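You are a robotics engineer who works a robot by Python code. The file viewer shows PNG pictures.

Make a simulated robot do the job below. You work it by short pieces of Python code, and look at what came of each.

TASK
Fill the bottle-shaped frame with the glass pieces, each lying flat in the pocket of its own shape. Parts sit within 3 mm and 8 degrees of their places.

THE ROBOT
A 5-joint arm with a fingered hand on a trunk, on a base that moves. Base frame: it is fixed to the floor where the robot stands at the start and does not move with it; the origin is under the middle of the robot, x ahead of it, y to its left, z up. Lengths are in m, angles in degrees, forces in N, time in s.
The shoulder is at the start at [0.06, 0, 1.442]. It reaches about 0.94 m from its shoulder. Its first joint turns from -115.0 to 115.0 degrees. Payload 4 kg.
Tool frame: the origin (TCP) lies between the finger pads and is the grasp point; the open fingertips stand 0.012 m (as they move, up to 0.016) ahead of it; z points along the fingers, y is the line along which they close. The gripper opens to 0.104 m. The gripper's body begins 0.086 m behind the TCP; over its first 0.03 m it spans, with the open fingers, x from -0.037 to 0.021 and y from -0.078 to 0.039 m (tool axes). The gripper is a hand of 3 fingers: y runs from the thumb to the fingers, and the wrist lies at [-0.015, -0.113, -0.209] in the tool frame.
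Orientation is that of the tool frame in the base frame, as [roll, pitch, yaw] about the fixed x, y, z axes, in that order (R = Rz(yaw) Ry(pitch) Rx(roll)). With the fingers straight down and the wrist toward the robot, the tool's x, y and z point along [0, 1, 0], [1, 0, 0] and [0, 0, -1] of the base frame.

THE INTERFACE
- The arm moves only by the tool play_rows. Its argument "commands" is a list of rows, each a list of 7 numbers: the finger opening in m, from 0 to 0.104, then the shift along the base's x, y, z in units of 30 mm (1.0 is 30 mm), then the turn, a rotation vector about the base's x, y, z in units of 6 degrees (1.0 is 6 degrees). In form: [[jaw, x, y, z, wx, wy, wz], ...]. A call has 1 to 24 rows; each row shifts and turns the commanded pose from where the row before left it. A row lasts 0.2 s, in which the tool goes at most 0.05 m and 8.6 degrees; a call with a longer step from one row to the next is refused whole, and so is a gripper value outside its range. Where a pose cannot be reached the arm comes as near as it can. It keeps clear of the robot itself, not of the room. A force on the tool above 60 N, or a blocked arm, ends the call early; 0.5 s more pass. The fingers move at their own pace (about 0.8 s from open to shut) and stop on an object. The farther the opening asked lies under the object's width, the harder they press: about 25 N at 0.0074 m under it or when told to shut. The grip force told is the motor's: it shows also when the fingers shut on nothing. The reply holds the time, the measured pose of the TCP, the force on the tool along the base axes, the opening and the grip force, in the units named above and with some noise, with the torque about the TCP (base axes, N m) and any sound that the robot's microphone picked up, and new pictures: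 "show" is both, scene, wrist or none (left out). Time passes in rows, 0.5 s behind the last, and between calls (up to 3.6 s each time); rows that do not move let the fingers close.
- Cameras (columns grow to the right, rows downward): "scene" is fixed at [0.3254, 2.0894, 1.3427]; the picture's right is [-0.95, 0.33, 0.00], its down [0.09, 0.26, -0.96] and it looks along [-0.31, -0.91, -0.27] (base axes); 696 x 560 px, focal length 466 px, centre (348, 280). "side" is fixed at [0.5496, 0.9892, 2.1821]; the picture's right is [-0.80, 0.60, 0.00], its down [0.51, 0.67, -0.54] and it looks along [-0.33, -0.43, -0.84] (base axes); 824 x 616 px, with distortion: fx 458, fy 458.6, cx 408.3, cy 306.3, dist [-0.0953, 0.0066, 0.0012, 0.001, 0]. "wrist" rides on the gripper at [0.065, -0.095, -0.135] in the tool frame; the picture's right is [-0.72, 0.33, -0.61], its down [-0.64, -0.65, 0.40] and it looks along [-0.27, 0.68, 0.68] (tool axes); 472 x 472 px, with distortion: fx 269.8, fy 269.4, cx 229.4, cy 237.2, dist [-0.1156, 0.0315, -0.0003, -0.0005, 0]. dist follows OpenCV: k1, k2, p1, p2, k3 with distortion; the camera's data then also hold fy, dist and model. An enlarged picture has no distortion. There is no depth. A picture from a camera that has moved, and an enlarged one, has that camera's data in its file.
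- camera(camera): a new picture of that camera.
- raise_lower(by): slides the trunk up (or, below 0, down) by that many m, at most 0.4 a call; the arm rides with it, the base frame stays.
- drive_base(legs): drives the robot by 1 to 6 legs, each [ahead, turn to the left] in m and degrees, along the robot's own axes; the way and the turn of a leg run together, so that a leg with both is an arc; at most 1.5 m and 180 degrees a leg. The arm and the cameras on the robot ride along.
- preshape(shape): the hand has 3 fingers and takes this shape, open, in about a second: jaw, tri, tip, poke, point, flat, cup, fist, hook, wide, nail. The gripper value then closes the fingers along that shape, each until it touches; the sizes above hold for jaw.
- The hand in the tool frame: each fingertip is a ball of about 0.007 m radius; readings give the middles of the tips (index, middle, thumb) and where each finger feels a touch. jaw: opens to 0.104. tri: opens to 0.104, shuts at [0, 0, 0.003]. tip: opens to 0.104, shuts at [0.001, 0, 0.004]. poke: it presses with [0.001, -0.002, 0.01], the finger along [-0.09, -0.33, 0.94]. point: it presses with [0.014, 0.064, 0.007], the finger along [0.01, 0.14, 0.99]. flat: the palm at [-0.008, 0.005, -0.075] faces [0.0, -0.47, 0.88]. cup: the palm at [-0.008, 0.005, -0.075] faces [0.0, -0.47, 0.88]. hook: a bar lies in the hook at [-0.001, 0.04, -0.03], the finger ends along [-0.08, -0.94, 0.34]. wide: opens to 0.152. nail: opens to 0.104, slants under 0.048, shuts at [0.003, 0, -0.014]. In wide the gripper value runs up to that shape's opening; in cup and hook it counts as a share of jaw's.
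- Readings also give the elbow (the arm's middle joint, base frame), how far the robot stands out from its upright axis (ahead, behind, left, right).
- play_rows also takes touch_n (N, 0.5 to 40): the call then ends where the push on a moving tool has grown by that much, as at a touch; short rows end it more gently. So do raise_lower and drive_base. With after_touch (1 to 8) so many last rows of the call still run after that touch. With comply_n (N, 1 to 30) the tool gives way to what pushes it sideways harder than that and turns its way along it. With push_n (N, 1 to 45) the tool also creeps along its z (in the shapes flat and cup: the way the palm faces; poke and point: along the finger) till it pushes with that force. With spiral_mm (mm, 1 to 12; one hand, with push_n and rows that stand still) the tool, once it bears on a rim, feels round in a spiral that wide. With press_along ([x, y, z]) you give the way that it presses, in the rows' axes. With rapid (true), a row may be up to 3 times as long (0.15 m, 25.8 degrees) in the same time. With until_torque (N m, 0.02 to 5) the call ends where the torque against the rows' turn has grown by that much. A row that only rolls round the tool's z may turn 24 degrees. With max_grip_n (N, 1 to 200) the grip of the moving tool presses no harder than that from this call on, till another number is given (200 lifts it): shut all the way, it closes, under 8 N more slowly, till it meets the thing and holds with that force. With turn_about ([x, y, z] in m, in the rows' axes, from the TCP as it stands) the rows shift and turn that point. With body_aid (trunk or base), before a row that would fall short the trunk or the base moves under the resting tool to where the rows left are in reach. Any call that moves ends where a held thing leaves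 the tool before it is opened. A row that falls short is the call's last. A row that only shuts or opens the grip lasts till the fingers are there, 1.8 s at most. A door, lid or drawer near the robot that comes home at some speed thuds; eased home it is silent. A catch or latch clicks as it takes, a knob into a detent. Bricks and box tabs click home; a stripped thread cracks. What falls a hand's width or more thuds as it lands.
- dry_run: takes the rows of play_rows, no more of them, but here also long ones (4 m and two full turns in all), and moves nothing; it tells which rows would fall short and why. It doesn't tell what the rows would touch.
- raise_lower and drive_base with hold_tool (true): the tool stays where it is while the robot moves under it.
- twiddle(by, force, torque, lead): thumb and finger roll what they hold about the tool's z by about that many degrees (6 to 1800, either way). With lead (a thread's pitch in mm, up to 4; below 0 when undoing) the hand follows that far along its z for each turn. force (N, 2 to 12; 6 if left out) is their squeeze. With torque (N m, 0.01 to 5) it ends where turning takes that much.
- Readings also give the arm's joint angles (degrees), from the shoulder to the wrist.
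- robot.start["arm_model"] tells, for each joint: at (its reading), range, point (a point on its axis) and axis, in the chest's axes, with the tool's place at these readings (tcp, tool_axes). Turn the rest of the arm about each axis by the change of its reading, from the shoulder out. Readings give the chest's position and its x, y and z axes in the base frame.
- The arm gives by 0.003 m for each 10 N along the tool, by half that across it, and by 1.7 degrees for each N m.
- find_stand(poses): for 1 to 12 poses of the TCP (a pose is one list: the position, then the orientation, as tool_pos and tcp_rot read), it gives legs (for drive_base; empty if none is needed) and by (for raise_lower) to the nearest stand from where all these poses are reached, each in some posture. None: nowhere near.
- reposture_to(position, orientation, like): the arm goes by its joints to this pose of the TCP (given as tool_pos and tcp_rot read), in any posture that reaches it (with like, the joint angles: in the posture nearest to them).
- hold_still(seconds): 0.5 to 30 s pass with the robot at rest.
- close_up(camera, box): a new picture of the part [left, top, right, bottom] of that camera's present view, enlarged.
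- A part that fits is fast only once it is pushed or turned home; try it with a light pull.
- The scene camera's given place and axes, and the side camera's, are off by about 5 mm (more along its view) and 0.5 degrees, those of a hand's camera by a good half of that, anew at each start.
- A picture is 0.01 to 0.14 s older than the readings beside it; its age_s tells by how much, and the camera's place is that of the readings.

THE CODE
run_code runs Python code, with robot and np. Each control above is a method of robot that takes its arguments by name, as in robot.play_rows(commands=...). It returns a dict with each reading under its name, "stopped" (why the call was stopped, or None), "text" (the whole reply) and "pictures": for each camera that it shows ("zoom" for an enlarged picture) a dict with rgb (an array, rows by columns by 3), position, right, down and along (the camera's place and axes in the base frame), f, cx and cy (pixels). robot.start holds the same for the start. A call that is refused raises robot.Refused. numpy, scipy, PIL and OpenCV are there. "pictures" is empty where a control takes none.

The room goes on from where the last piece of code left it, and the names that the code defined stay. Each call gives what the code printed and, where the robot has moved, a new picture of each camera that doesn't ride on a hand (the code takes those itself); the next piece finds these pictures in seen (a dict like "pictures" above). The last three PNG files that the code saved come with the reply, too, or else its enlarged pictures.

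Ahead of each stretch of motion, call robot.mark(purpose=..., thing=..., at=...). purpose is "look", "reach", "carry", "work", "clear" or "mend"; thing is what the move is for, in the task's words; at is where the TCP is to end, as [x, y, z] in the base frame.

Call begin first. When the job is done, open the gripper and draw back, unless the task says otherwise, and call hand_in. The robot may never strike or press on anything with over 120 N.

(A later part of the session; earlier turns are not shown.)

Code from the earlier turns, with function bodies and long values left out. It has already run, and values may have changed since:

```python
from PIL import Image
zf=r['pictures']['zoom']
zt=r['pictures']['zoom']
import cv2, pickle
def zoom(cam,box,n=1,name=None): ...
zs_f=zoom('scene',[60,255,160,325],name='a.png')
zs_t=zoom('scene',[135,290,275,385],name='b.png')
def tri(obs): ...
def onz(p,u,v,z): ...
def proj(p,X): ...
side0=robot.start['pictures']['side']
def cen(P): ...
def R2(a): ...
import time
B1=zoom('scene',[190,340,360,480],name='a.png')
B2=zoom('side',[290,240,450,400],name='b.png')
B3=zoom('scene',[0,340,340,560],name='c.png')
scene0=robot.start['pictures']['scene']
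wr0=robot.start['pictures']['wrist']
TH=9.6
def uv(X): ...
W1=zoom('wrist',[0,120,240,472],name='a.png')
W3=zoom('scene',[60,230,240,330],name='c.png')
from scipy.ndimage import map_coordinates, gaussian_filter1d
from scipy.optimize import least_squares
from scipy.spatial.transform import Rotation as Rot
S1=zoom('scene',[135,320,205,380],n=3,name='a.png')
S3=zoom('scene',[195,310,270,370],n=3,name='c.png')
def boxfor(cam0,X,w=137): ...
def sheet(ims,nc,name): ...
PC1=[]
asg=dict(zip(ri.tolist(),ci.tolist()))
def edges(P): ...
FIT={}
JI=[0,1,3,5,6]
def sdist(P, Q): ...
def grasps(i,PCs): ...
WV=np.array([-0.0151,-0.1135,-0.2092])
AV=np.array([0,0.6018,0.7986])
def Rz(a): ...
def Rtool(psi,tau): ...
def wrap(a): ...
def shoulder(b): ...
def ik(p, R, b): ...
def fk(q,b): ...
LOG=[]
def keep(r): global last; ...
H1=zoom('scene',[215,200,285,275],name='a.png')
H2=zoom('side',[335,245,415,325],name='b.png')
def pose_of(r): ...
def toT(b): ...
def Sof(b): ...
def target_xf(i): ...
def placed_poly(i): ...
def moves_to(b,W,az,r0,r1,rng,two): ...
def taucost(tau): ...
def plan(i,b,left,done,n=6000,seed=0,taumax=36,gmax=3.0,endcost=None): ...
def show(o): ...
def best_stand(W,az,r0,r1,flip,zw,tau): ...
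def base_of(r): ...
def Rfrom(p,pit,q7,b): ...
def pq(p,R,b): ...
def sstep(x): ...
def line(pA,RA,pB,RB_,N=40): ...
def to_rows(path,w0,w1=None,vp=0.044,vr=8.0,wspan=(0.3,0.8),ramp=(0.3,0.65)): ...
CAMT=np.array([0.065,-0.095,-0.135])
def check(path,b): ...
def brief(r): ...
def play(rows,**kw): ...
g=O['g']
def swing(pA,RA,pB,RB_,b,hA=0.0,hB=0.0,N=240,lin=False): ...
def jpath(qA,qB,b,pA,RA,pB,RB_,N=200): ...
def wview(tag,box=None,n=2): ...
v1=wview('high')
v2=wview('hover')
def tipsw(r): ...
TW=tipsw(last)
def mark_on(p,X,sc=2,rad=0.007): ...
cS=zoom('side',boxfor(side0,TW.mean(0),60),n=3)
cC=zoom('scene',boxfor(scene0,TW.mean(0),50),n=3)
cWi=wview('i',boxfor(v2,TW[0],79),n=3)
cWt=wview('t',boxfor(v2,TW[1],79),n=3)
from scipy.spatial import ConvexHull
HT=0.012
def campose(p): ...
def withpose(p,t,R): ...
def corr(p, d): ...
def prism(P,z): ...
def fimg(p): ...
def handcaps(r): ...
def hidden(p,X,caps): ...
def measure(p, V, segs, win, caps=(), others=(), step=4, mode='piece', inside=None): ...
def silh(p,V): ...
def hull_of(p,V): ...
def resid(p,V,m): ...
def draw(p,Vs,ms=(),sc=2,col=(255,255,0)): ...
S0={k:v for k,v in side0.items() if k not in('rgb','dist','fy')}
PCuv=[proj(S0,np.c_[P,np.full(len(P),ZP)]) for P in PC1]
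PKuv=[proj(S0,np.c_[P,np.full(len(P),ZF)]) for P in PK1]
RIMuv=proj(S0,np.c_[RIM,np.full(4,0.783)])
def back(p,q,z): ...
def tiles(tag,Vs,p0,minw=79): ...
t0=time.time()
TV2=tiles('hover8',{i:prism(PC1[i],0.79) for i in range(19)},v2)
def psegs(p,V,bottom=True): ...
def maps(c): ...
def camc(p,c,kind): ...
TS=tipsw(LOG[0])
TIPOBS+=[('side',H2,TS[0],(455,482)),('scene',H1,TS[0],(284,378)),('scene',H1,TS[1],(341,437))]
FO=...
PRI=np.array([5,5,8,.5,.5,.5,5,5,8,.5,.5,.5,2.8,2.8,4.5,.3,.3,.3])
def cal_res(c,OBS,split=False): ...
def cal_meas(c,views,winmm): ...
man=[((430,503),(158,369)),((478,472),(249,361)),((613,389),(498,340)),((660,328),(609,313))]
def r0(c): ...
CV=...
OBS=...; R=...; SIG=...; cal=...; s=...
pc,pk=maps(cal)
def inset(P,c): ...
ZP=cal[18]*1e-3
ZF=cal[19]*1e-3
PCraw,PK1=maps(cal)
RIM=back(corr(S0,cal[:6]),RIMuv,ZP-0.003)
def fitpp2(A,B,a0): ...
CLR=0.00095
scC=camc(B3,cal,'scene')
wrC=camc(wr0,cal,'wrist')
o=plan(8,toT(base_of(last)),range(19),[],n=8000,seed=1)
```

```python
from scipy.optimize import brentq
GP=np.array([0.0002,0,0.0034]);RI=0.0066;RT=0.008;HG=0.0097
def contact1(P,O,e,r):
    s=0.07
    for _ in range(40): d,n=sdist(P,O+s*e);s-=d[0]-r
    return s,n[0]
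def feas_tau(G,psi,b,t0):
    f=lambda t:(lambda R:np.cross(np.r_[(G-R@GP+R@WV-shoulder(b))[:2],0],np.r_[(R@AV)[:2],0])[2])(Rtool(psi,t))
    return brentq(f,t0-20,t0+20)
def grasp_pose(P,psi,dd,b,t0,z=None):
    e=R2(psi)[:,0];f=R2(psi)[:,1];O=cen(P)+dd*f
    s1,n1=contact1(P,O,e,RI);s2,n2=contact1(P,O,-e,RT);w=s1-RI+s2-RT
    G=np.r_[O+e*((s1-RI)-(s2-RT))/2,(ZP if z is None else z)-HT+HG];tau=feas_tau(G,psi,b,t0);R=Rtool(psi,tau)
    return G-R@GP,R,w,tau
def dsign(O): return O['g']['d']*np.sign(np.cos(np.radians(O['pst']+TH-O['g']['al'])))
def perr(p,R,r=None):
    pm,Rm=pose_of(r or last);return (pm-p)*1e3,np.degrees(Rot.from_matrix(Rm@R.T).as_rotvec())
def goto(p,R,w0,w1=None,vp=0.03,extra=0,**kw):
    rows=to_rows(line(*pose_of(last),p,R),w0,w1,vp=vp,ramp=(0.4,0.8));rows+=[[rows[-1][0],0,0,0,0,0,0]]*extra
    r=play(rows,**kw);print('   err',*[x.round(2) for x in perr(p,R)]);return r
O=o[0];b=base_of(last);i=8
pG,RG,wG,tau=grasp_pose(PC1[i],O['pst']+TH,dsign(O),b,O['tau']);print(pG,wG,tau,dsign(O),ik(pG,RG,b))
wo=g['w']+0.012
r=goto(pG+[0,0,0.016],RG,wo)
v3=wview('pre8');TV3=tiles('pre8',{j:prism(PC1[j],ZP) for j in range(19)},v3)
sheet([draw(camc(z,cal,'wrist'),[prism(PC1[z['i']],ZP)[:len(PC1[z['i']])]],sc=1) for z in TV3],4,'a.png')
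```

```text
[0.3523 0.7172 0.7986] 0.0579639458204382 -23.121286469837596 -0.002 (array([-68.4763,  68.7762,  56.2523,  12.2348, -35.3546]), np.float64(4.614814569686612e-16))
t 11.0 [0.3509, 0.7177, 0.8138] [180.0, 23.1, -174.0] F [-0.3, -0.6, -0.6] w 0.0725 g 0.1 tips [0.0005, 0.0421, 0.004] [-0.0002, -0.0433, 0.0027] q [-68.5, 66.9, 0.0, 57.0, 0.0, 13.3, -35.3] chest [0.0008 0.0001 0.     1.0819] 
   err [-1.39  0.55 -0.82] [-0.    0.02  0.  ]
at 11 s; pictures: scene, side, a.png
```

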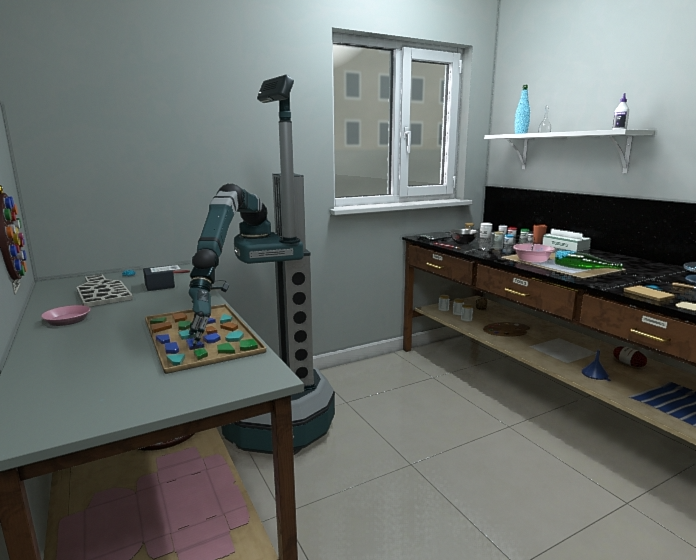

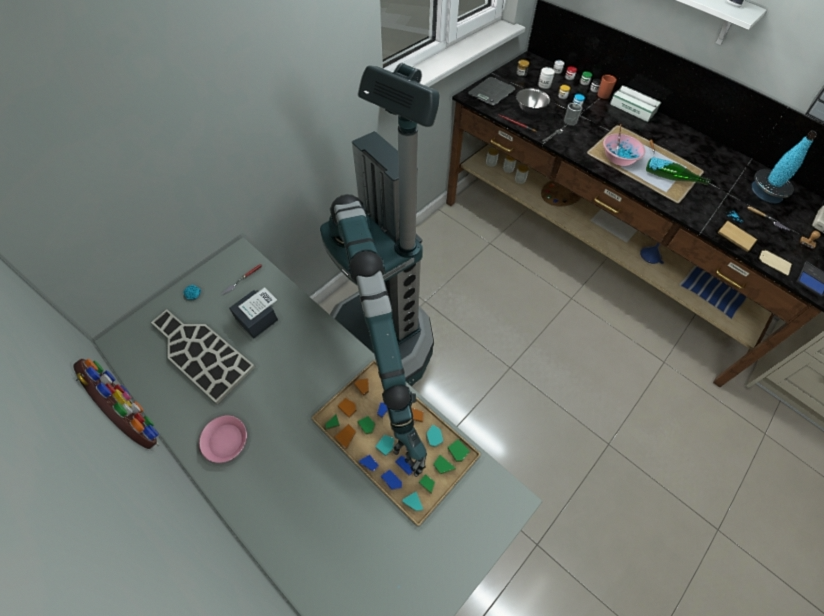

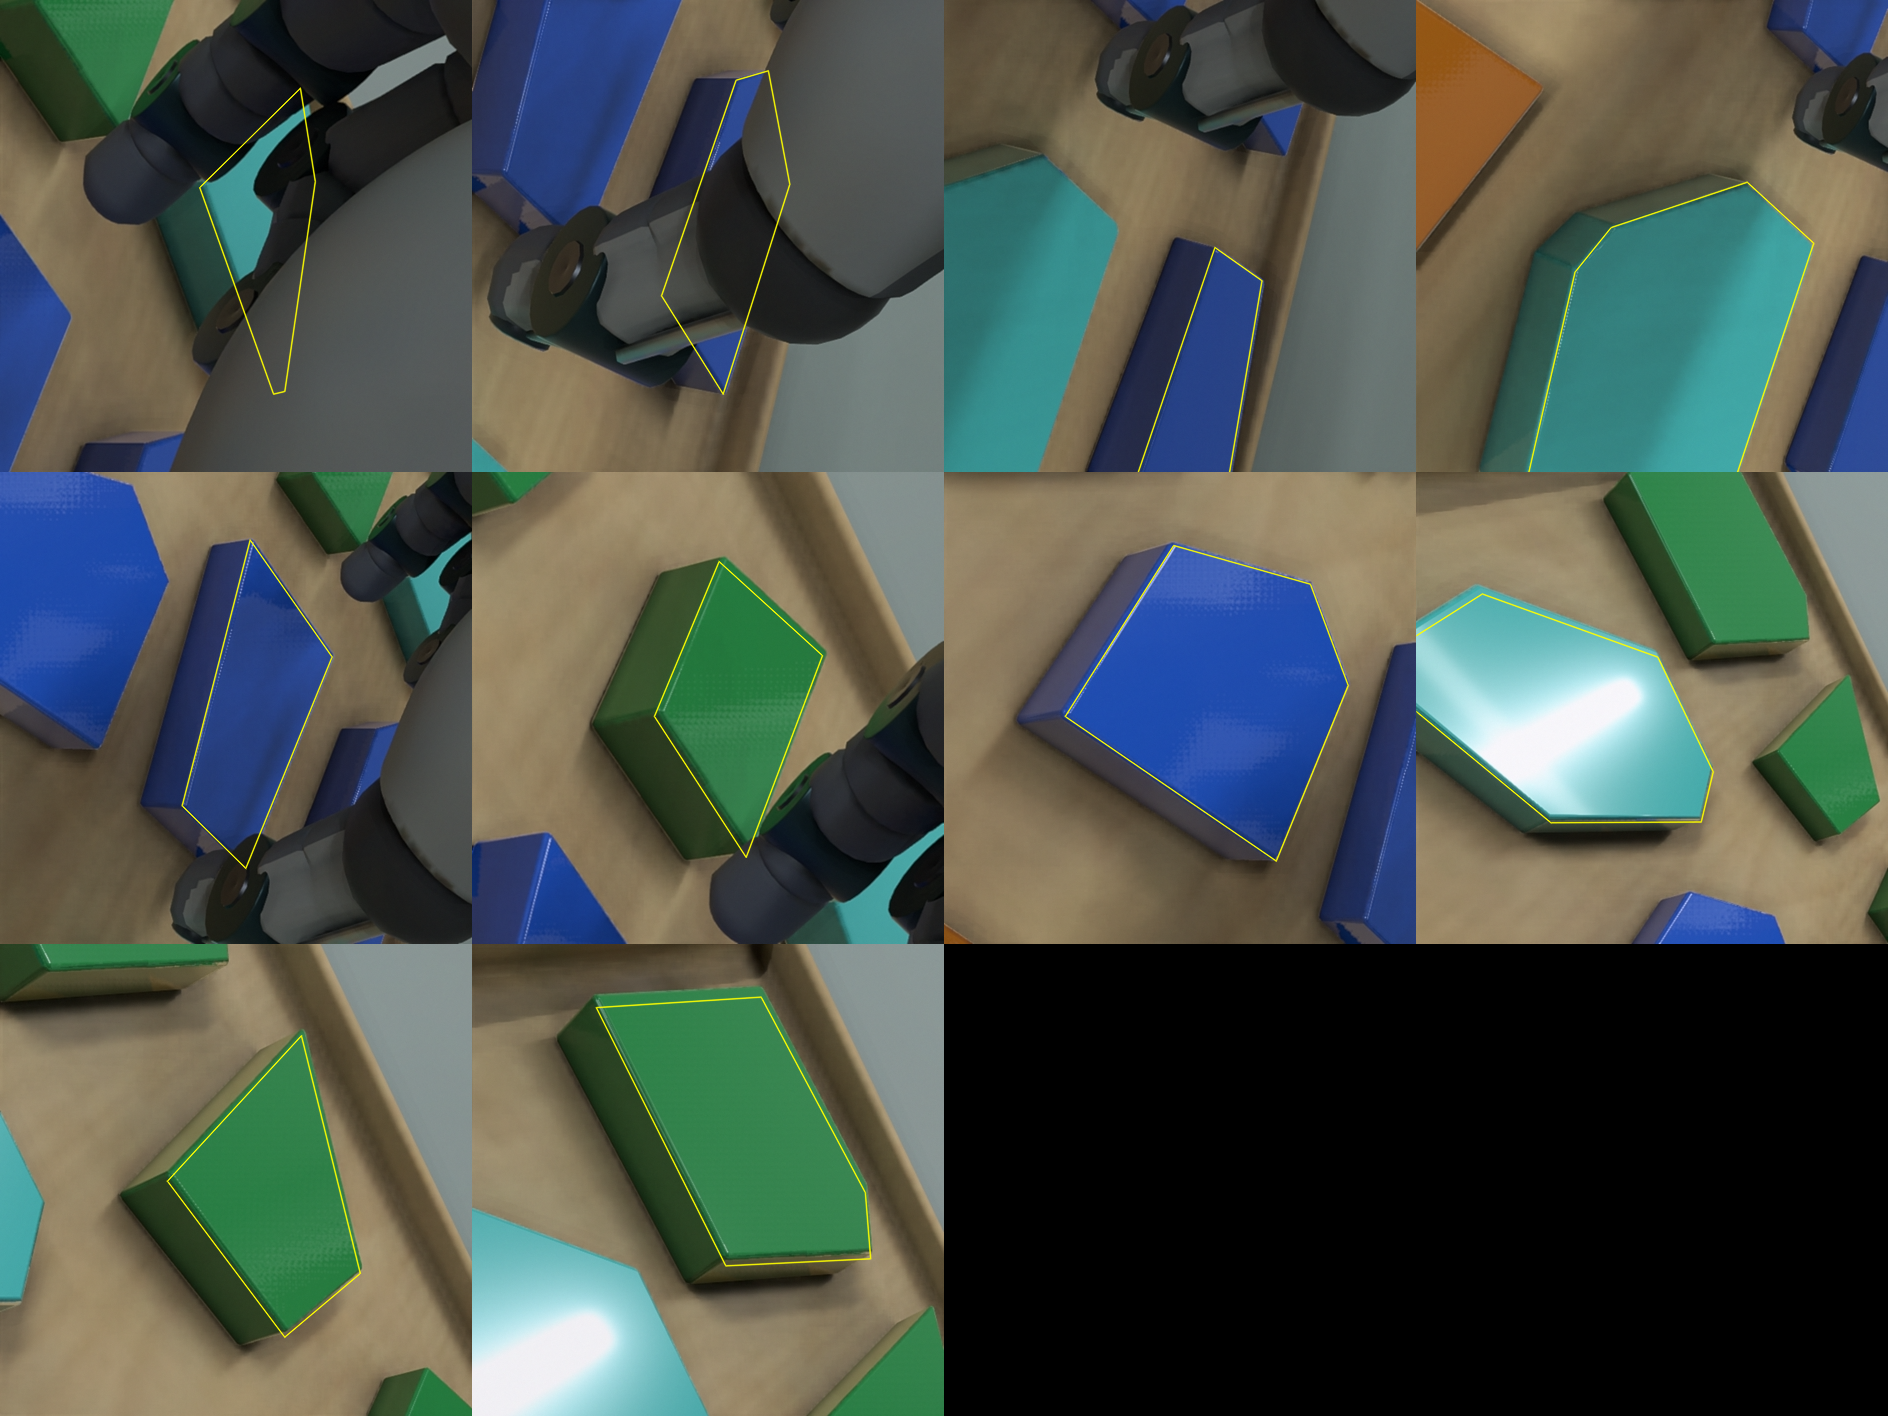

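```python
def rob(e,sig): return np.sign(e)*np.sqrt(np.log1p((e/sig)**2))*0.35
def xf(d,c):
    # small world motion (mm, deg) about point c
    R=Rot.from_rotvec(np.radians(d[3:6])).as_matrix();return R,c-R@c+d[:3]*1e-3
def moved(p,R,t): o,Rc=campose(p);return withpose(p,R@o+t,R@Rc)
def locate(TV,objs,mode,wins=((4,1.5),(2,0.6),(1,0.25)),occ=(),prior=(3,3,3,.6,.6,.6),verbose=True):
    # true hand pose against known objects: returns the world correction of the read pose
    r=TV[0]['r'];c=pose_of(r)[0];d=np.zeros(6)
    for z in TV: fimg(z)
    base=[camc(z,cal,'wrist') for z in TV];caps0=handcaps(r)
    for winmm,sig in wins:
        R,t=xf(d,c);caps=[(R@a+t,R@b_+t,rr) for a,b_,rr in caps0];MS=[]
        for z,pb in zip(TV,base):
            if z['i'] not in objs: continue
            pp=moved(pb,R,t);V=objs[z['i']];dist=np.linalg.norm(V.mean(0)-pp['position'])
            cand=[Vo for j,Vo in objs.items() if j!=z['i'] and mode=='piece' and np.linalg.norm(Vo.mean(0)-pp['position'])<dist]+list(occ)
            oth=[hull_of(pp,Vo) for Vo in cand if ((Vo-pp['position'])@pp['along']).min()>0.02 and np.linalg.norm(Vo.mean(0)-V.mean(0))<0.13]
            n=len(V)//2;segs=psegs(pp,V) if mode=='piece' else [(k,(k+1)%n) for k in range(n)]
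            m=measure(pp,V,segs,max(2,winmm*1e-3*pp['f']/dist),caps,oth,mode=mode,inside=proj(pp,V[:n].mean(0))[0] if mode!='piece' else None)
            if len(m): MS.append((z,pb,V,m))
        def raw(d): R,t=xf(d,c);return np.concatenate([resid(moved(pb,R,t),V,m) for z,pb,V,m in MS])
        s=least_squares(lambda d:np.r_[rob(raw(d),sig),d/prior],d,max_nfev=20);d=s.x
    e=raw(d);sd=np.sqrt(np.diag(np.linalg.inv(s.jac.T@s.jac)))
    if verbose: print('locate',d.round(2),'sd',sd.round(2),'n',len(e),'mad %.2f'%np.median(np.abs(e)),'out %.2f'%(np.abs(e)>0.5).mean())
    return d,MS
objs={j:prism(PC1[j],ZP) for j in range(19)}
d2,_=locate(TV2,objs,'piece');d3,MS=locate(TV3,objs,'piece')
print(v3['position'],v3['age_s'],[z['age_s'] for z in TV3])
cS2=zoom('side',boxfor(side0,tipsw(last).mean(0),60),n=2);cC2=zoom('scene',boxfor(scene0,tipsw(last).mean(0),50),n=2);TW2=tipsw(last)
Image.fromarray(mark_on(camc(cS2,cal,'side'),TW2,1)).save('a.png');Image.fromarray(mark_on(camc(cC2,cal,'scene'),TW2,1)).save('b.png')
```

```text
locate [-0.05 -0.02  0.18 -0.09  0.04 -0.03] sd [0.12 0.1  0.1  0.06 0.05 0.05] n 673 mad 0.07 out 0.01
locate [ 1.04  0.79 -1.53 -0.11  0.01 -0.01] sd [0.09 0.11 0.1  0.06 0.06 0.05] n 594 mad 0.08 out 0.01
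[0.2481 0.6118 0.9131] 0.052 [0.052, 0.052, 0.052, 0.052, 0.052, 0.052, 0.052, 0.052, 0.052, 0.052]
at 11 s; pictures: a.png, b.png
```

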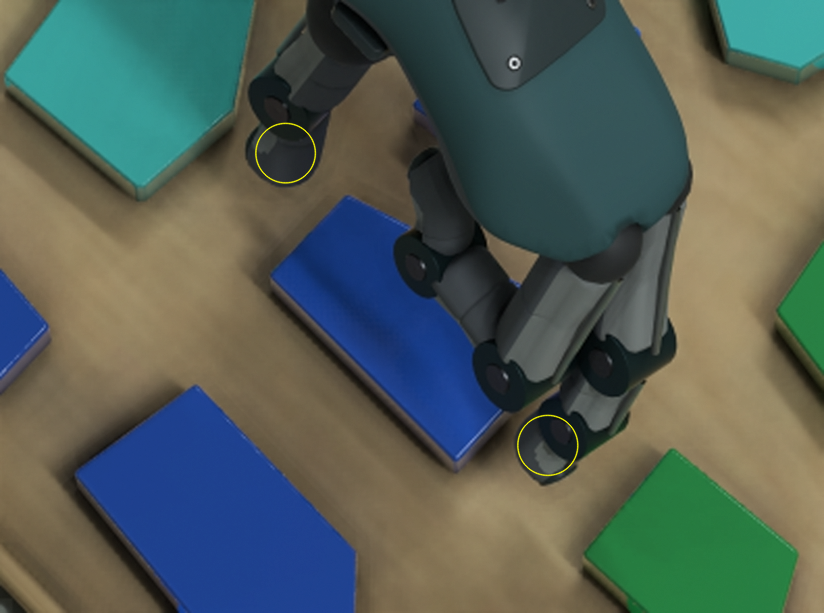

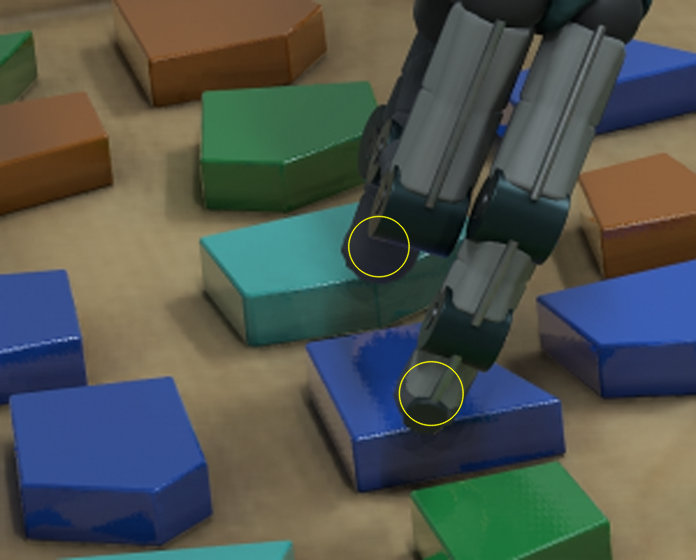

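```python
def tm(A,B,q,h=28,s=30):
    a=A['rgb'].astype(np.float32);b_=B['rgb'].astype(np.float32);x,y=q
    T=a[y-h:y+h+1,x-h:x+h+1];res=cv2.matchTemplate(b_,T,cv2.TM_SQDIFF);yy,xx=np.unravel_index(res.argmin(),res.shape)
    f=lambda m,c,p:0.5*(m-p)/(m-2*c+p)
    return (xx+h+f(*res[yy,xx-1:xx+2]),yy+h+f(*res[yy-1:yy+2,xx]))
for qs,qc in [((615,360),(520,205)),((510,375),(415,212))]:
    a=tri([(camc(cS,cal,'side'),*qs),(camc(cC,cal,'scene'),*qc)])[0];q2=tm(cS,cS2,qs,22);q3=tm(cC,cC2,qc,28)
    b_=tri([(camc(cS2,cal,'side'),*q2),(camc(cC2,cal,'scene'),*q3)])[0];print(q2,q3,(b_-a)*1e3)
print('reading',(np.array(LOG[-1]['tool_pos'])-LOG[-2]['tool_pos'])*1e3)
for r in LOG:
    q=np.array(r['joint angles'])[JI];p,R=fk(q,base_of(r));print((np.array(r['tool_pos'])-p)*1e3,np.degrees(Rot.from_matrix(pose_of(r)[1]@R.T).as_rotvec()),r['elbow'],r['chest position'],r['chest axes'],r['robot x, y, heading'])
d=robot.dry_run(commands=[[wo,0,0,0,0,0,0]]);print(d['text'],tipsw(last))
```

```text
(np.float64(605.0272454917431), np.float64(361.1744871288538)) (np.float64(522.228267967701), np.float64(210.44209051132202)) [ -9.2378   0.2348 -46.6907]
(np.float64(503.6340956389904), np.float64(376.14085334539413)) (np.float64(416.43699884414673), np.float64(218.2841356098652)) [ -9.2577   0.2821 -46.9981]
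reading [-10.3   0.6 -46.9]
[-1.0653  0.833  -0.0348] [0.0684 0.1367 0.0596] [0.1671, 0.3045, 1.3459] [0.0013, 0.0005, 1.4415] [[1.0, 0.0, 0.0], [0.0, 1.0, -0.0002], [0.0, 0.0002, 1.0]] [-0.0004, 0.0019, 0.2]
[-0.6611 -1.072  -2.0813] [ 0.0124  0.0637 -0.0272] [0.177, 0.2978, 1.5629] [0.0014, 0.0007, 1.4415] [[1.0, 0.0, 0.0], [0.0, 1.0, -0.0003], [0.0, 0.0003, 1.0]] [-0.0004, 0.0019, 0.2]
[-0.1076  0.0786 -0.832 ] [-0.0131  0.0007  0.0462] [0.1782, 0.2952, 1.2047] [0.0008, 0.0001, 1.0819] [[1.0, 0.0, 0.0], [0.0, 1.0, -0.0002], [0.0, 0.0002, 1.0]] [-0.0004, 0.0019, 0.2]
[-1.2731  0.2126 -2.1406] [-0.0848  0.0126  0.0128] [0.1782, 0.3045, 1.182] [0.0008, 0.0001, 1.0819] [[1.0, 0.0, 0.0], [0.0, 1.0, -0.0003], [0.0, 0.0003, 1.0]] [-0.0004, 0.0019, 0.2]
every row is in reach
fingertips at the last pose, as now bent (base frame): [[0.349, 0.759, 0.811], [0.342, 0.712, 0.861], [0.357, 0.675, 0.812]] [[0.3476 0.7597 0.8099]
 [0.3567 0.6748 0.8114]]
at 11 s; pictures: scene, side
```

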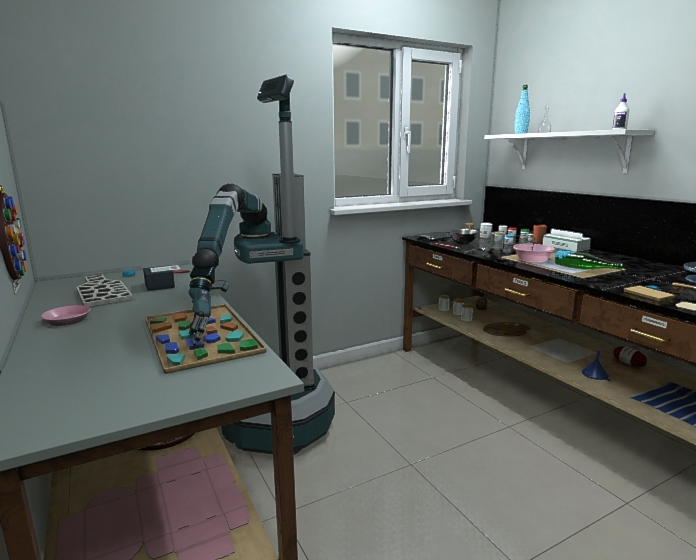

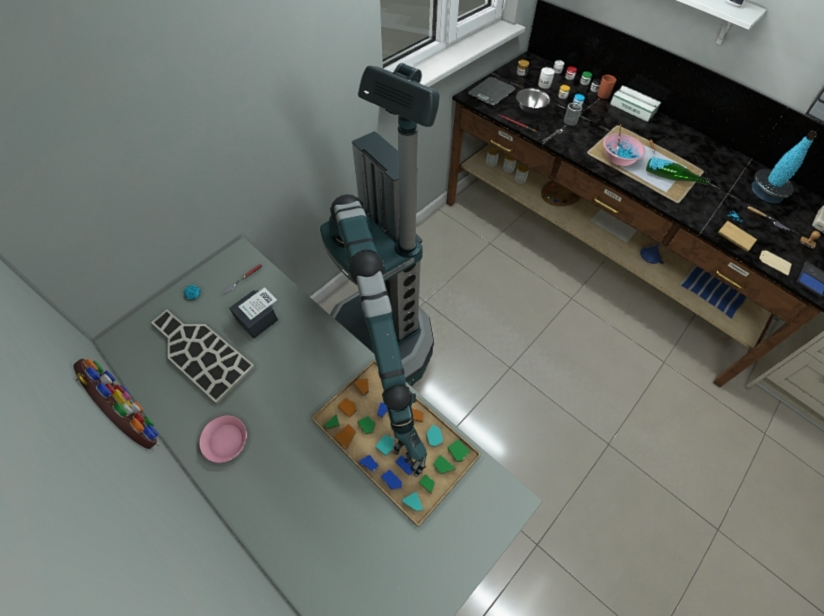

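```python
wr0['r']=robot.start
for v in (wr0,v1,v2,v3):
    p,R=pose_of(v['r']);o_,Rc=campose(v);print((R.T@(o_-p))*1e3,(R.T@Rc).round(4).ravel())
```

```text
[  65.8509  -95.9863 -133.4499] [-0.7171 -0.6428 -0.2693  0.3273 -0.6518  0.6841 -0.6153  0.4024  0.6778]
[  64.6396  -91.9137 -135.6288] [-0.7194 -0.6407 -0.2681  0.3279 -0.6536  0.6822 -0.6123  0.4029  0.6803]
[  65.7188  -93.2789 -134.0221] [-0.7196 -0.6402 -0.2689  0.3254 -0.6531  0.6838 -0.6134  0.4046  0.6783]
[  65.2626  -94.5743 -135.7926] [-0.72   -0.6404 -0.2674  0.3257 -0.6521  0.6846 -0.6128  0.4058  0.6781]
at 11 s; pictures: none, as the robot has not moved
```

```python
RCT=Rot.from_matrix([pose_of(v['r'])[1].T@campose(v)[1] for v in (wr0,v1,v2,v3)]).mean().as_matrix()
def readpose(v):
    # mean of the tool reading and the camera's reading
    p,R=pose_of(v['r']);o_,Rc=campose(v);R2_=Rc@RCT.T;Rm=Rot.from_matrix([R,R2_]).mean(weights=[.6,.4]).as_matrix()
    return 0.6*p+0.4*(o_-Rm@CAMT),Rm
def wcam(v,T,c=None):
    c=cal if c is None else c
    return corr(withpose(v,T[0]+T[1]@CAMT,T[1]@RCT),c[12:18])
def bump(T,d): return T[0]+d[:3]*1e-3,Rot.from_rotvec(np.radians(d[3:6])).as_matrix()@T[1]
def capsT(r,T):
    p,R=pose_of(r);M=T[1]@R.T;return [(T[0]+M@(a-p),T[0]+M@(b_-p),rr) for a,b_,rr in handcaps(r)]
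STOPS=[dict(T=readpose(wr0),r=robot.start),dict(T=readpose(v2),r=v2['r']),dict(T=readpose(v3),r=v3['r'])]
ft=lambda r,k:np.array(r['fingertips'][k])
TIPO=[('side',cS,1,ft(v2['r'],2),(281,148)),('side',cS,1,ft(v2['r'],0),(552,458)),('scene',cC,1,ft(v2['r'],2),(381,249)),('scene',cC,1,ft(v2['r'],0),(425,392)),
('wrist',cWi,1,ft(v2['r'],0),(228,233)),('wrist',cWt,1,ft(v2['r'],2),(205,212)),('side',H2,0,ft(LOG[0],0),(455,482)),('scene',H1,0,ft(LOG[0],0),(284,378)),('scene',H1,0,ft(LOG[0],2),(341,437)),
('side',cS2,2,ft(v3['r'],2),(283,149)),('side',cS2,2,ft(v3['r'],0),(546,452)),('scene',cC2,2,ft(v3['r'],2),(379,246)),('scene',cC2,2,ft(v3['r'],0),(428,398))]
PCuv=[proj(corr(S0,cal[:6]),np.c_[P,np.full(len(P),ZP)]) for P in PC1]
CV=[('wrist',W1,0,'pc',range(19))]+[('wrist',z,1,'pc',[z['i']]) for z in TV2]+[('wrist',z,2,'pc',[z['i']]) for z in TV3]+[('scene',z,None,'pc',range(19)) for z in(S1,S3,zs_t)]
def getcam(kind,p,k,x,Ts): return wcam(p,Ts[k],x) if kind=='wrist' else camc(p,x,kind)
def Tsof(x): return [bump(S['T'],x[20+6*k:26+6*k]) for k,S in enumerate(STOPS)]
def ba_res(x,OBS,split=False):
    pc,pk=maps(x);Ts=Tsof(x);R=[x[:18]/PRI,x[20:]/np.tile([.7,.7,.7,.07,.07,.07],len(STOPS))];Rs=[];Rt=[]
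    for kind,p,k,X,q in TIPO:
        pp=getcam(kind,p,k,x,Ts);X=Ts[k][0]+Ts[k][1]@X;Rt.append((proj(pp,X)[0]-q)*np.linalg.norm(X-pp['position'])/pp['f']*1e3)
    R+=Rt
    for a,b_ in FO:
        X=onz(camc(zf,x,'side'),*a,x[19]*1e-3);R.append((proj(camc(zs_f,x,'scene'),X)[0]-b_)*0.6)
    for kind,p,k,what,i,m in OBS:
        V=prism(pc[i],x[18]*1e-3) if what=='pc' else prism(pk[i],x[19]*1e-3)
        e=resid(getcam(kind,p,k,x,Ts),V,m);Rs.append(e);R.append(rob(e,SIG))
    return (Rt,Rs) if split else np.concatenate(R)
def ba_meas(x,views,winmm):
    pc,pk=maps(x);Ts=Tsof(x);OBS=[]
    for kind,p,k,what,ids in views:
        fimg(p);pp=getcam(kind,p,k,x,Ts);caps=capsT(STOPS[k]['r'],Ts[k]) if k is not None else ()
        for i in ids:
            V=prism(pc[i],x[18]*1e-3) if what=='pc' else prism(pk[i],x[19]*1e-3);dist=np.linalg.norm(V.mean(0)-pp['position']);n=len(V)//2
            if ((V-pp['position'])@pp['along']).min()<0.03: continue
            win=max(2,winmm*1e-3*pp['f']/dist)
            if what=='pc':
                oth=[hull_of(pp,prism(pc[j],x[18]*1e-3)) for j in range(19) if j!=i and np.linalg.norm(cen(pc[j])-cen(pc[i]))<0.12 and np.linalg.norm(np.r_[cen(pc[j]),0.795]-pp['position'])<dist and ((prism(pc[j],.8)-pp['position'])@pp['along']).min()>0.03]
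                m=measure(pp,V,psegs(pp,V),win,caps,oth)
            else:
                oth=[hull_of(pp,Vo) for Vo in p.get('occ',[])]
                m=measure(pp,V,[(a,(a+1)%n) for a in range(n)],win,caps,oth,mode='pocket',inside=proj(pp,V[:n].mean(0))[0])
            if len(m): OBS.append((kind,p,k,what,i,m))
    return OBS
def run_ba(x,steps):
    global SIG
    for winmm,SIG in steps:
        OBS=ba_meas(x,CV,winmm);s=least_squares(ba_res,x,args=(OBS,),max_nfev=12);x=s.x
        Rt,Rs=ba_res(x,OBS,True);e=np.concatenate(Rs);print(winmm,len(e),'mad %.2f'%np.median(np.abs(e)))
    sd=np.sqrt(np.diag(np.linalg.inv(s.jac.T@s.jac)))
    print('side',x[:6].round(2),'scene',x[6:12].round(2),'\nwrist',x[12:18].round(2),sd[12:18].round(2),'z',x[18:20],sd[18:20]);print(x[20:].reshape(-1,6).round(2));print('tips',np.round(Rt,1).tolist())
    return x
t0=time.time();XB=run_ba(np.r_[cal,np.zeros(18)],((4,1.5),(2,0.6),(1,0.25)));print(time.time()-t0)
```

```text
4 2831 mad 0.13
2 2866 mad 0.11
1 2875 mad 0.09
side [ 0.68  0.31 -0.84 -0.06 -0.03 -0.13] scene [-4.14 -0.73  8.94  0.13 -0.33  0.24] 
wrist [ 1.77  0.04 -0.15  0.13 -0.07 -0.18] [0.47 0.41 0.42 0.08 0.06 0.07] z [797.7334 798.8511] [0.5528 0.8137]
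[[ 0.32 -0.28  0.67 -0.03 -0.03 -0.05]
 [-0.58  0.12 -0.01 -0.01  0.03 -0.01]
 [ 0.21  0.24 -0.66 -0.01  0.02  0.03]]
tips [[0.5, 0.2], [0.3, -1.7], [-0.6, 0.9], [0.3, -0.7], [-0.9, 0.1], [1.7, 0.3], [-0.7, -0.6], [-0.0, 0.8], [-0.3, 1.2], [0.3, 1.3], [0.2, -1.3], [-0.5, 0.6], [0.3, -0.6]]
38.91743183135986
at 11 s; pictures: none, as the robot has not moved
```

```python
def adopt(x):
    global cal,ZP,ZF,PC1,PK1,RIM
    cal=x[:20].copy();ZP=cal[18]*1e-3;ZF=cal[19]*1e-3;PC1,PK1=maps(cal);RIM=back(corr(S0,cal[:6]),RIMuv,ZP-0.003)
adopt(XB);TT_=Tsof(XB)[2]
def locate(TV,objs,mode,wins=((4,1.5),(2,0.6),(1,0.25)),occ=(),prior=(1.5,1.5,1.5,.12,.12,.12),T0=None):
    r=TV[0]['r'];T0=T0 or readpose(TV[0]);d=np.zeros(6)
    for z in TV: fimg(z)
    for winmm,sig in wins:
        T=bump(T0,d);caps=capsT(r,T);MS=[]
        oc=occ(T) if callable(occ) else occ
        for z in TV:
            if z['i'] not in objs: continue
            pp=wcam(z,T);V=objs[z['i']];dist=np.linalg.norm(V.mean(0)-pp['position'])
            cand=[Vo for j,Vo in objs.items() if j!=z['i'] and mode=='piece' and np.linalg.norm(Vo.mean(0)-pp['position'])<dist]+list(oc)
            oth=[hull_of(pp,Vo) for Vo in cand if ((Vo-pp['position'])@pp['along']).min()>0.02]
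            n=len(V)//2;segs=psegs(pp,V) if mode=='piece' else [(k,(k+1)%n) for k in range(n)]
            m=measure(pp,V,segs,max(2,winmm*1e-3*pp['f']/dist),caps,oth,mode=mode,inside=proj(pp,V[:n].mean(0))[0] if mode!='piece' else None)
            if len(m): MS.append((z,V,m))
        def raw(d): T=bump(T0,d);return np.concatenate([resid(wcam(z,T),V,m) for z,V,m in MS])
        s=least_squares(lambda d:np.r_[rob(raw(d),sig),d/prior],d,max_nfev=20);d=s.x
    e=raw(d);sd=np.sqrt(np.diag(np.linalg.inv(s.jac.T@s.jac)))
    print('locate',d.round(2),'sd',sd.round(2),'n',len(e),'mad %.2f'%np.median(np.abs(e)),'out %.2f'%(np.abs(e)>0.5).mean())
    return bump(T0,d),MS
def run(path,w0,w1=None,extra=0,vp=0.044,ramp=(0.3,0.65),wspan=(0.3,0.8),**kw):
    global TT_
    rows=to_rows(path,w0,w1,vp=vp,ramp=ramp,wspan=wspan);rows+=[[rows[-1][0],0,0,0,0,0,0]]*extra
    r=play(rows,**kw);TT_=pose_of(r) if r['stopped'] else path[-1]
    print('   read-aim',*[x.round(2) for x in perr(*path[-1])]);return r
def goto(p,R,w0,w1=None,vp=0.03,**kw): return run(line(*TT_,p,R),w0,w1,vp=vp,ramp=(0.4,0.8),**kw)
pG,RG,wG,tau=grasp_pose(PC1[8],O['pst']+TH,dsign(O),b,O['tau']);print(pG,wG,TT_[0])
r=goto(pG,RG,wo,vp=0.012)
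v4=wview('g8');TV4=tiles('g8',{j:prism(PC1[j],ZP) for j in (7,8,9,10,17,16)},v4)
T4,_=locate(TV4,{j:prism(PC1[j],ZP) for j in range(19)},'piece');print('true-aim',(T4[0]-pG)*1e3)
cC3=zoom('scene',boxfor(scene0,pG,50),n=2);Image.fromarray(cC3['rgb']).save('a.png')
Image.fromarray(wview('x',[130,180,330,380])['rgb']).resize((944,944)).save('b.png')
```

```text
[0.352  0.7174 0.7986] 0.05793466225089693 [0.3508 0.7181 0.8134]
t 12.1 [0.3532, 0.7167, 0.8008] [180.0, 23.2, -174.1] F [0.2, 0.5, -0.4] w 0.0725 g 0.2 tips [0.0005, 0.0421, 0.004] [-0.0002, -0.0433, 0.0027] q [-68.4, 68.5, 0.0, 56.4, 0.0, 12.3, -35.4] chest [0.0008 0.0002 0.     1.0819] 
   read-aim [ 1.22 -0.74  2.16] [ 0.01 -0.11 -0.1 ]
locate [ 0.06  0.28 -0.37 -0.03 -0.    0.04] sd [0.07 0.13 0.12 0.06 0.07 0.06] n 457 mad 0.09 out 0.00
true-aim [1.0872 0.0273 1.0787]
at 12 s; pictures: scene, side, a.png, b.png
```

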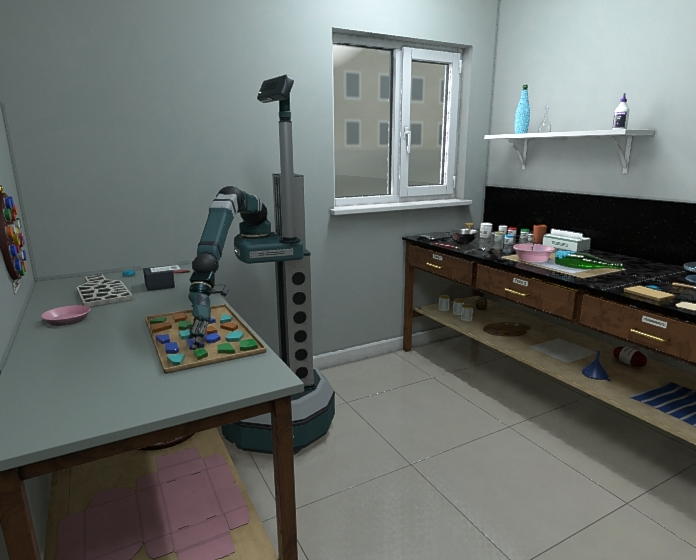

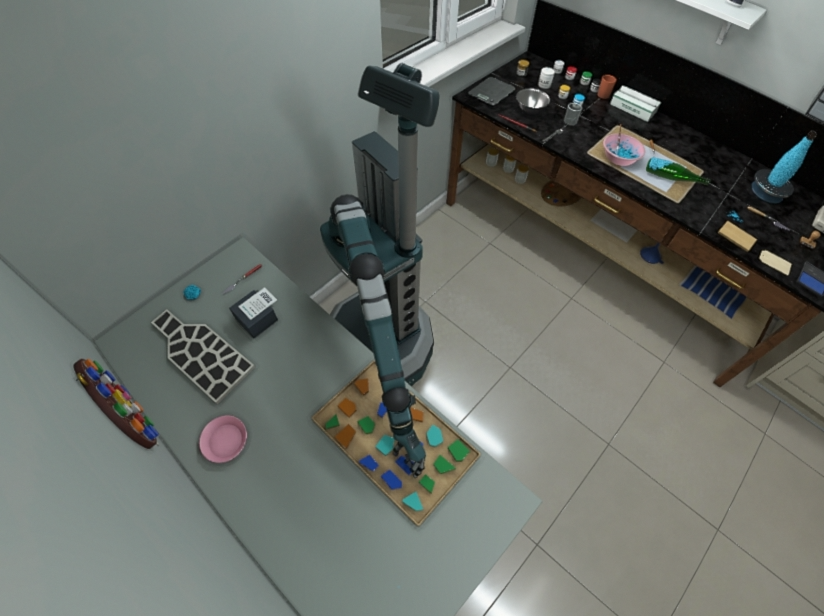

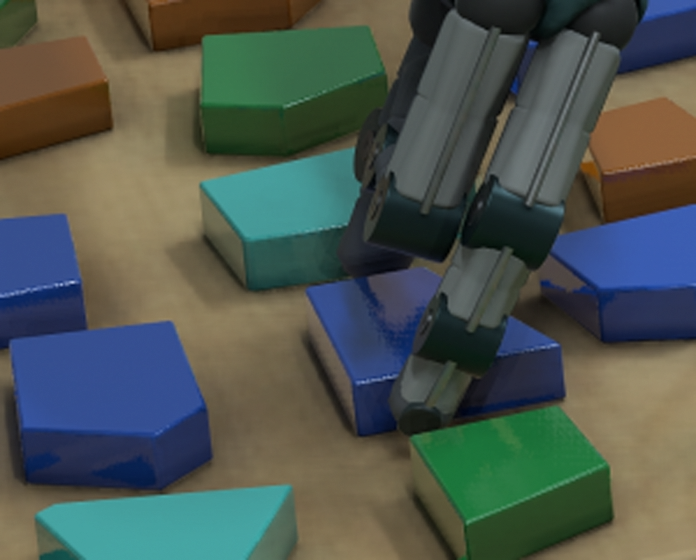

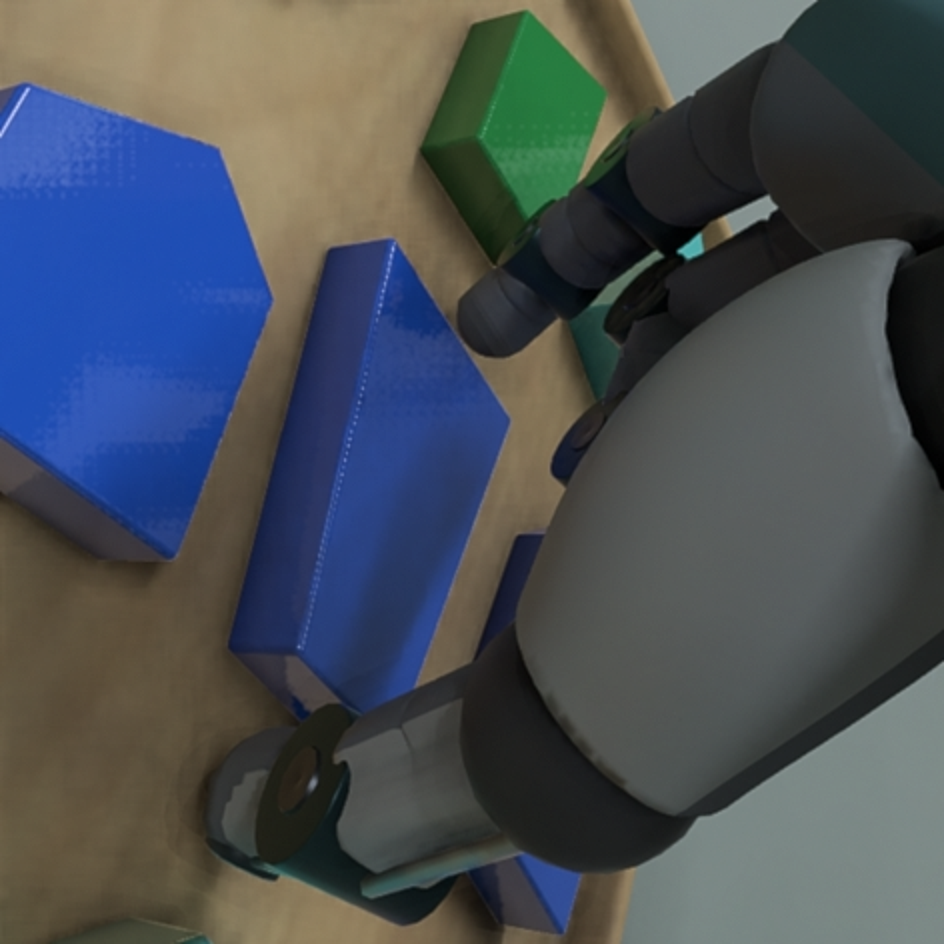

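```python
TT_=T4
dp=(pG-TT_[0])/0.03
r=play([[wo,*map(float,dp),0,0,0],[0.0,0,0,0,0,0,0],[0.0,0,0,0,0,0,0]],max_grip_n=8);TT_=(pG,TT_[1]);print(r['text'])
v5=wview('c8');TV5=tiles('c8',{j:prism(PC1[j],ZP) for j in (7,8,9,10,17,16)},v5)
T5,_=locate(TV5,{j:prism(PC1[j],ZP) for j in range(19) if j!=8},'piece');print('true-aim',(T5[0]-pG)*1e3)
z=[z for z in TV5 if z['i']==8][0];Image.fromarray(draw(wcam(z,T5),[prism(PC1[8],ZP)[:4]])).save('b.png')
cC3=zoom('scene',boxfor(scene0,pG,50),n=2);Image.fromarray(cC3['rgb']).save('a.png')
```

```text
t 14.0 [0.3521, 0.7166, 0.7982] [180.0, 23.1, -174.0] F [-0.1, -0.4, 0.4] w 0.0538 g 7.9 tips [0.0009, 0.034, 0.0043] [0.0003, -0.0354, 0.0026] q [-68.4, 68.5, 0.0, 56.6, 0.0, 12.1, -35.4] chest [0.0008 0.0002 0.     1.0819] 
time_s: 14.0
tool_pos: [0.3521, 0.7166, 0.7982]
tcp_rot: [180.0, 23.1, -174.0]
force: [-0.1, -0.4, 0.4]
mean force: [0.12, 0.22, -0.04]
wrist_torque: [0.01, 0.0, 0.02]
width: 0.0538
grip_force: 7.9
shape: tip
fingertips: [[0.0009, 0.034, 0.0043], [-0.0089, -0.0032, -0.0525], [0.0003, -0.0354, 0.0026]]
touch: [[-0.0004, 0.0293, 0.0048], -, [0.0007, -0.0296, 0.0029]]
joint angles: [-68.4, 68.5, 0.0, 56.6, 0.0, 12.1, -35.4]
elbow: [0.181, 0.3063, 1.1732]
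joints allow a turn about the tool's z of: [0.0, 0.0]
trunk travel left (down, up): [-0.593, 0.397]
robot x, y, heading: [-0.0004, 0.0019, 0.2]
stands out: [0.369, 0.286, 0.768, 0.326]
chest position: [0.0008, 0.0002, 1.0819]
chest axes: [[1.0, 0.0, 0.0], [0.0, 1.0, -0.0003], [0.0, 0.0003, 1.0]]
locate [-0.45  0.54 -0.1   0.03 -0.02 -0.  ] sd [0.07 0.13 0.12 0.06 0.08 0.06] n 401 mad 0.08 out 0.00
true-aim [-0.1874 -0.223  -0.5353]
at 14 s; pictures: scene, side, b.png, a.png
```

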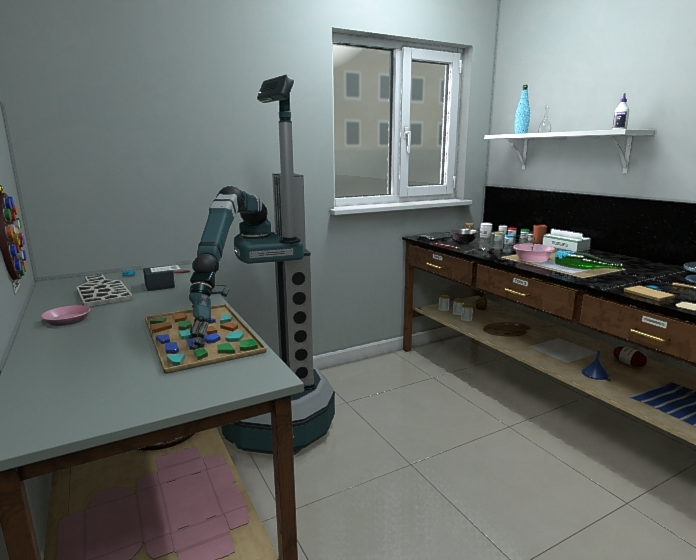

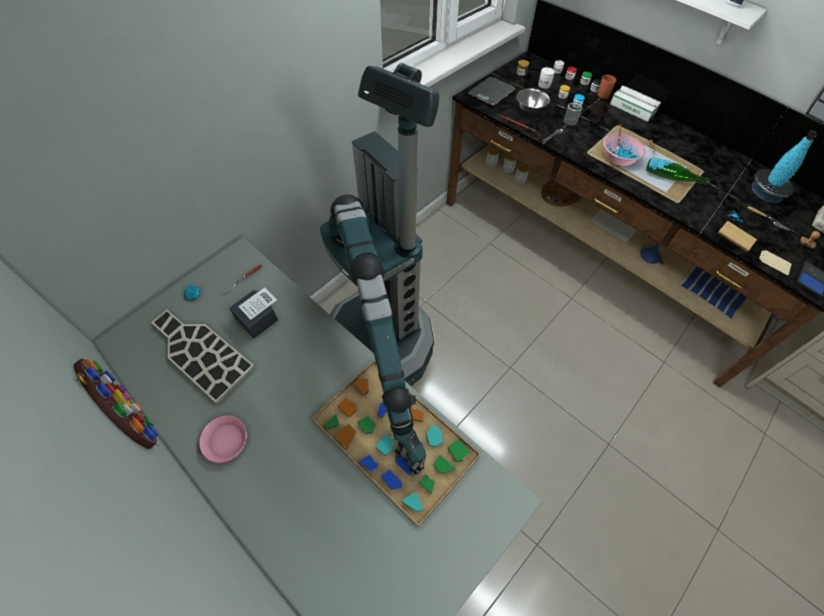

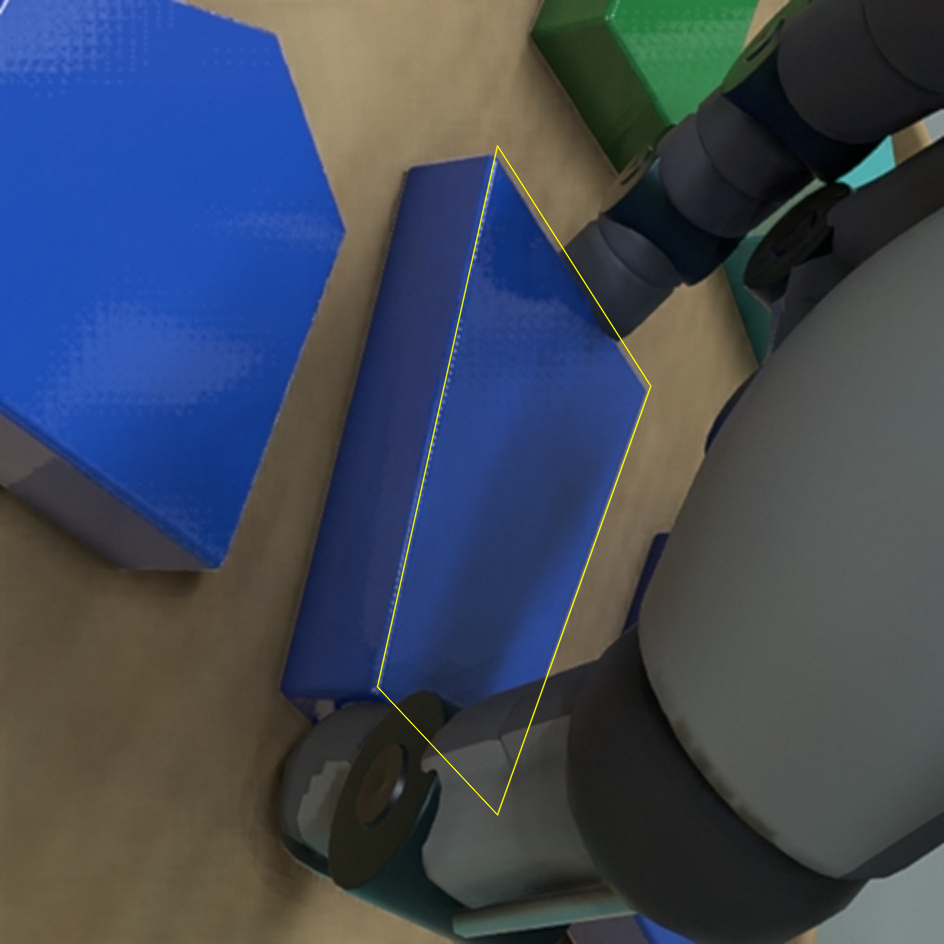

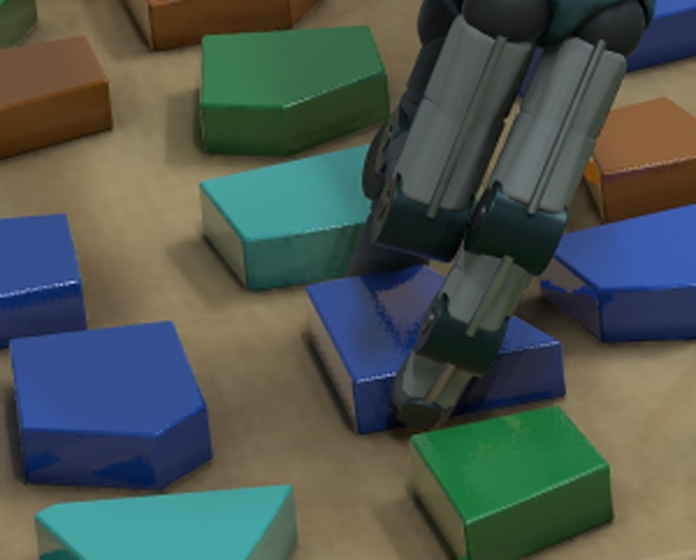

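```python
DEPTH=0.0057
def local_prism(i): return prism(PC1[i]-cen(PC1[i]),0.0)
def mul(A,B): return A[0]+A[1]@B[0],A[1]@B[1]
def inv(A): return -A[1].T@A[0],A[1].T
def app(A,V): return V@A[1].T+A[0]
def bumpc(T,d,c,F):
    # shift d[:3] and turn d[3:] given in axes F, about point c
    R=Rot.from_rotvec(F@np.radians(d[3:6])).as_matrix();return c+R@(T[0]-c)+F@d[:3]*1e-3,R@T[1]
def pinchF(T):
    y=T[1][:,1].copy();y[2]=0;y/=np.linalg.norm(y);return np.array([y,[-y[1],y[0],0],[0,0,1]]).T
def fit_piece(i,cams,P0,T,r,prior,wins=((3,1.0),(1.5,0.5),(0.8,0.25)),occ=()):
    # cams: calibrated pictures. P0: prior pose of the piece. axes: along pinch, across, up
    VL=local_prism(i);c=T[0]+T[1]@GP;F=pinchF(T);d=np.zeros(6);caps=capsT(r,T)
    for winmm,sig in wins:
        V=app(bumpc(P0,d,c,F),VL);MS=[]
        for pp in cams:
            dist=np.linalg.norm(V.mean(0)-pp['position'])
            m=measure(pp,V,psegs(pp,V),max(2,winmm*1e-3*pp['f']/dist),caps,[hull_of(pp,Vo) for Vo in occ if ((Vo-pp['position'])@pp['along']).min()>0.02])
            MS.append(m)
        def raw(d): V=app(bumpc(P0,d,c,F),VL);return np.concatenate([resid(pp,V,m) for pp,m in zip(cams,MS) if len(m)])
        s=least_squares(lambda d:np.r_[rob(raw(d),sig),d/prior],d,max_nfev=25);d=s.x
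    e=raw(d);sd=np.sqrt(np.diag(np.linalg.inv(s.jac.T@s.jac)))
    print('piece',d.round(2),'sd',sd.round(2),'n',[len(m) for m in MS],'med %.2f mad %.2f'%(np.median(e),np.median(np.abs(e))),'out %.2f'%(np.abs(e)>0.5).mean())
    return bumpc(P0,d,c,F),MS
def pocket_pose(i,h=0.0):
    # pose of the piece with its underside h over the frame's top
    a,ca,cb=target_xf(i);return np.r_[cb,ZF+HT+h],Rz(a)
def place_pose(i,Tin,b,h):
    Pp=pocket_pose(i,h);T=mul(Pp,inv(Tin));c=Pp[0]-[0,0,HT*0.8];F=pinchF(T)
    def tl(t): return bumpc(T,np.array([0,0,0,t,0,0]),c,F)
    def f(t): p,R=tl(t);return np.cross(np.r_[(p+R@WV-shoulder(b))[:2],0],np.r_[(R@AV)[:2],0])[2]
    t=brentq(f,-25,25);return tl(t),t
i=8;z8=[z for z in TV5 if z['i']==8][0];fimg(z8)
Pg,MS=fit_piece(8,[wcam(z8,T5)],(np.r_[cen(PC1[8]),ZP],np.eye(3)),T5,last,np.array([2,2,.15,.3,.3,3]))
Tin=mul(inv(T5),Pg);TT_=T5;b=base_of(last)
TP,tl=place_pose(8,Tin,b,0.022);print(TP[0],'tilt',tl,ik(*TP,b))
path=swing(*TT_,*TP,b,hA=0.12,hB=0.09);print(check(path,b),max(p[2] for p,R in path))
rows=to_rows(path,0.0);print(len(rows))
for k in range(0,len(rows),24): pass
print(robot.dry_run(commands=[[0.0]+list(np.array(rows[k:k+2])[:,1:].sum(0)) for k in range(0,len(rows),2)])['text'])
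```

```text
piece [-1.1  -0.07 -0.01  0.01  0.02  0.19] sd [0.34 0.26 0.15 0.29 0.29 0.7 ] n [46] med 0.02 mad 0.03 out 0.00
[ 0.7623 -0.2153  0.8332] tilt -1.3096423981697234 (array([ 16.3629,  57.4276,  73.3332,   5.8567, -37.0475]), np.float64(8.385709219842758e-15))
q min [-69.  53.  56.   6. -37.] max [ 16.  69.  74.  16. -35.] 0.8951498379048081
29
every row is in reach
fingertips at the last pose, as now bent (base frame): [[0.796, -0.21, 0.83], [0.755, -0.203, 0.886], [0.728, -0.225, 0.831]]
at 14 s; pictures: scene, side
```

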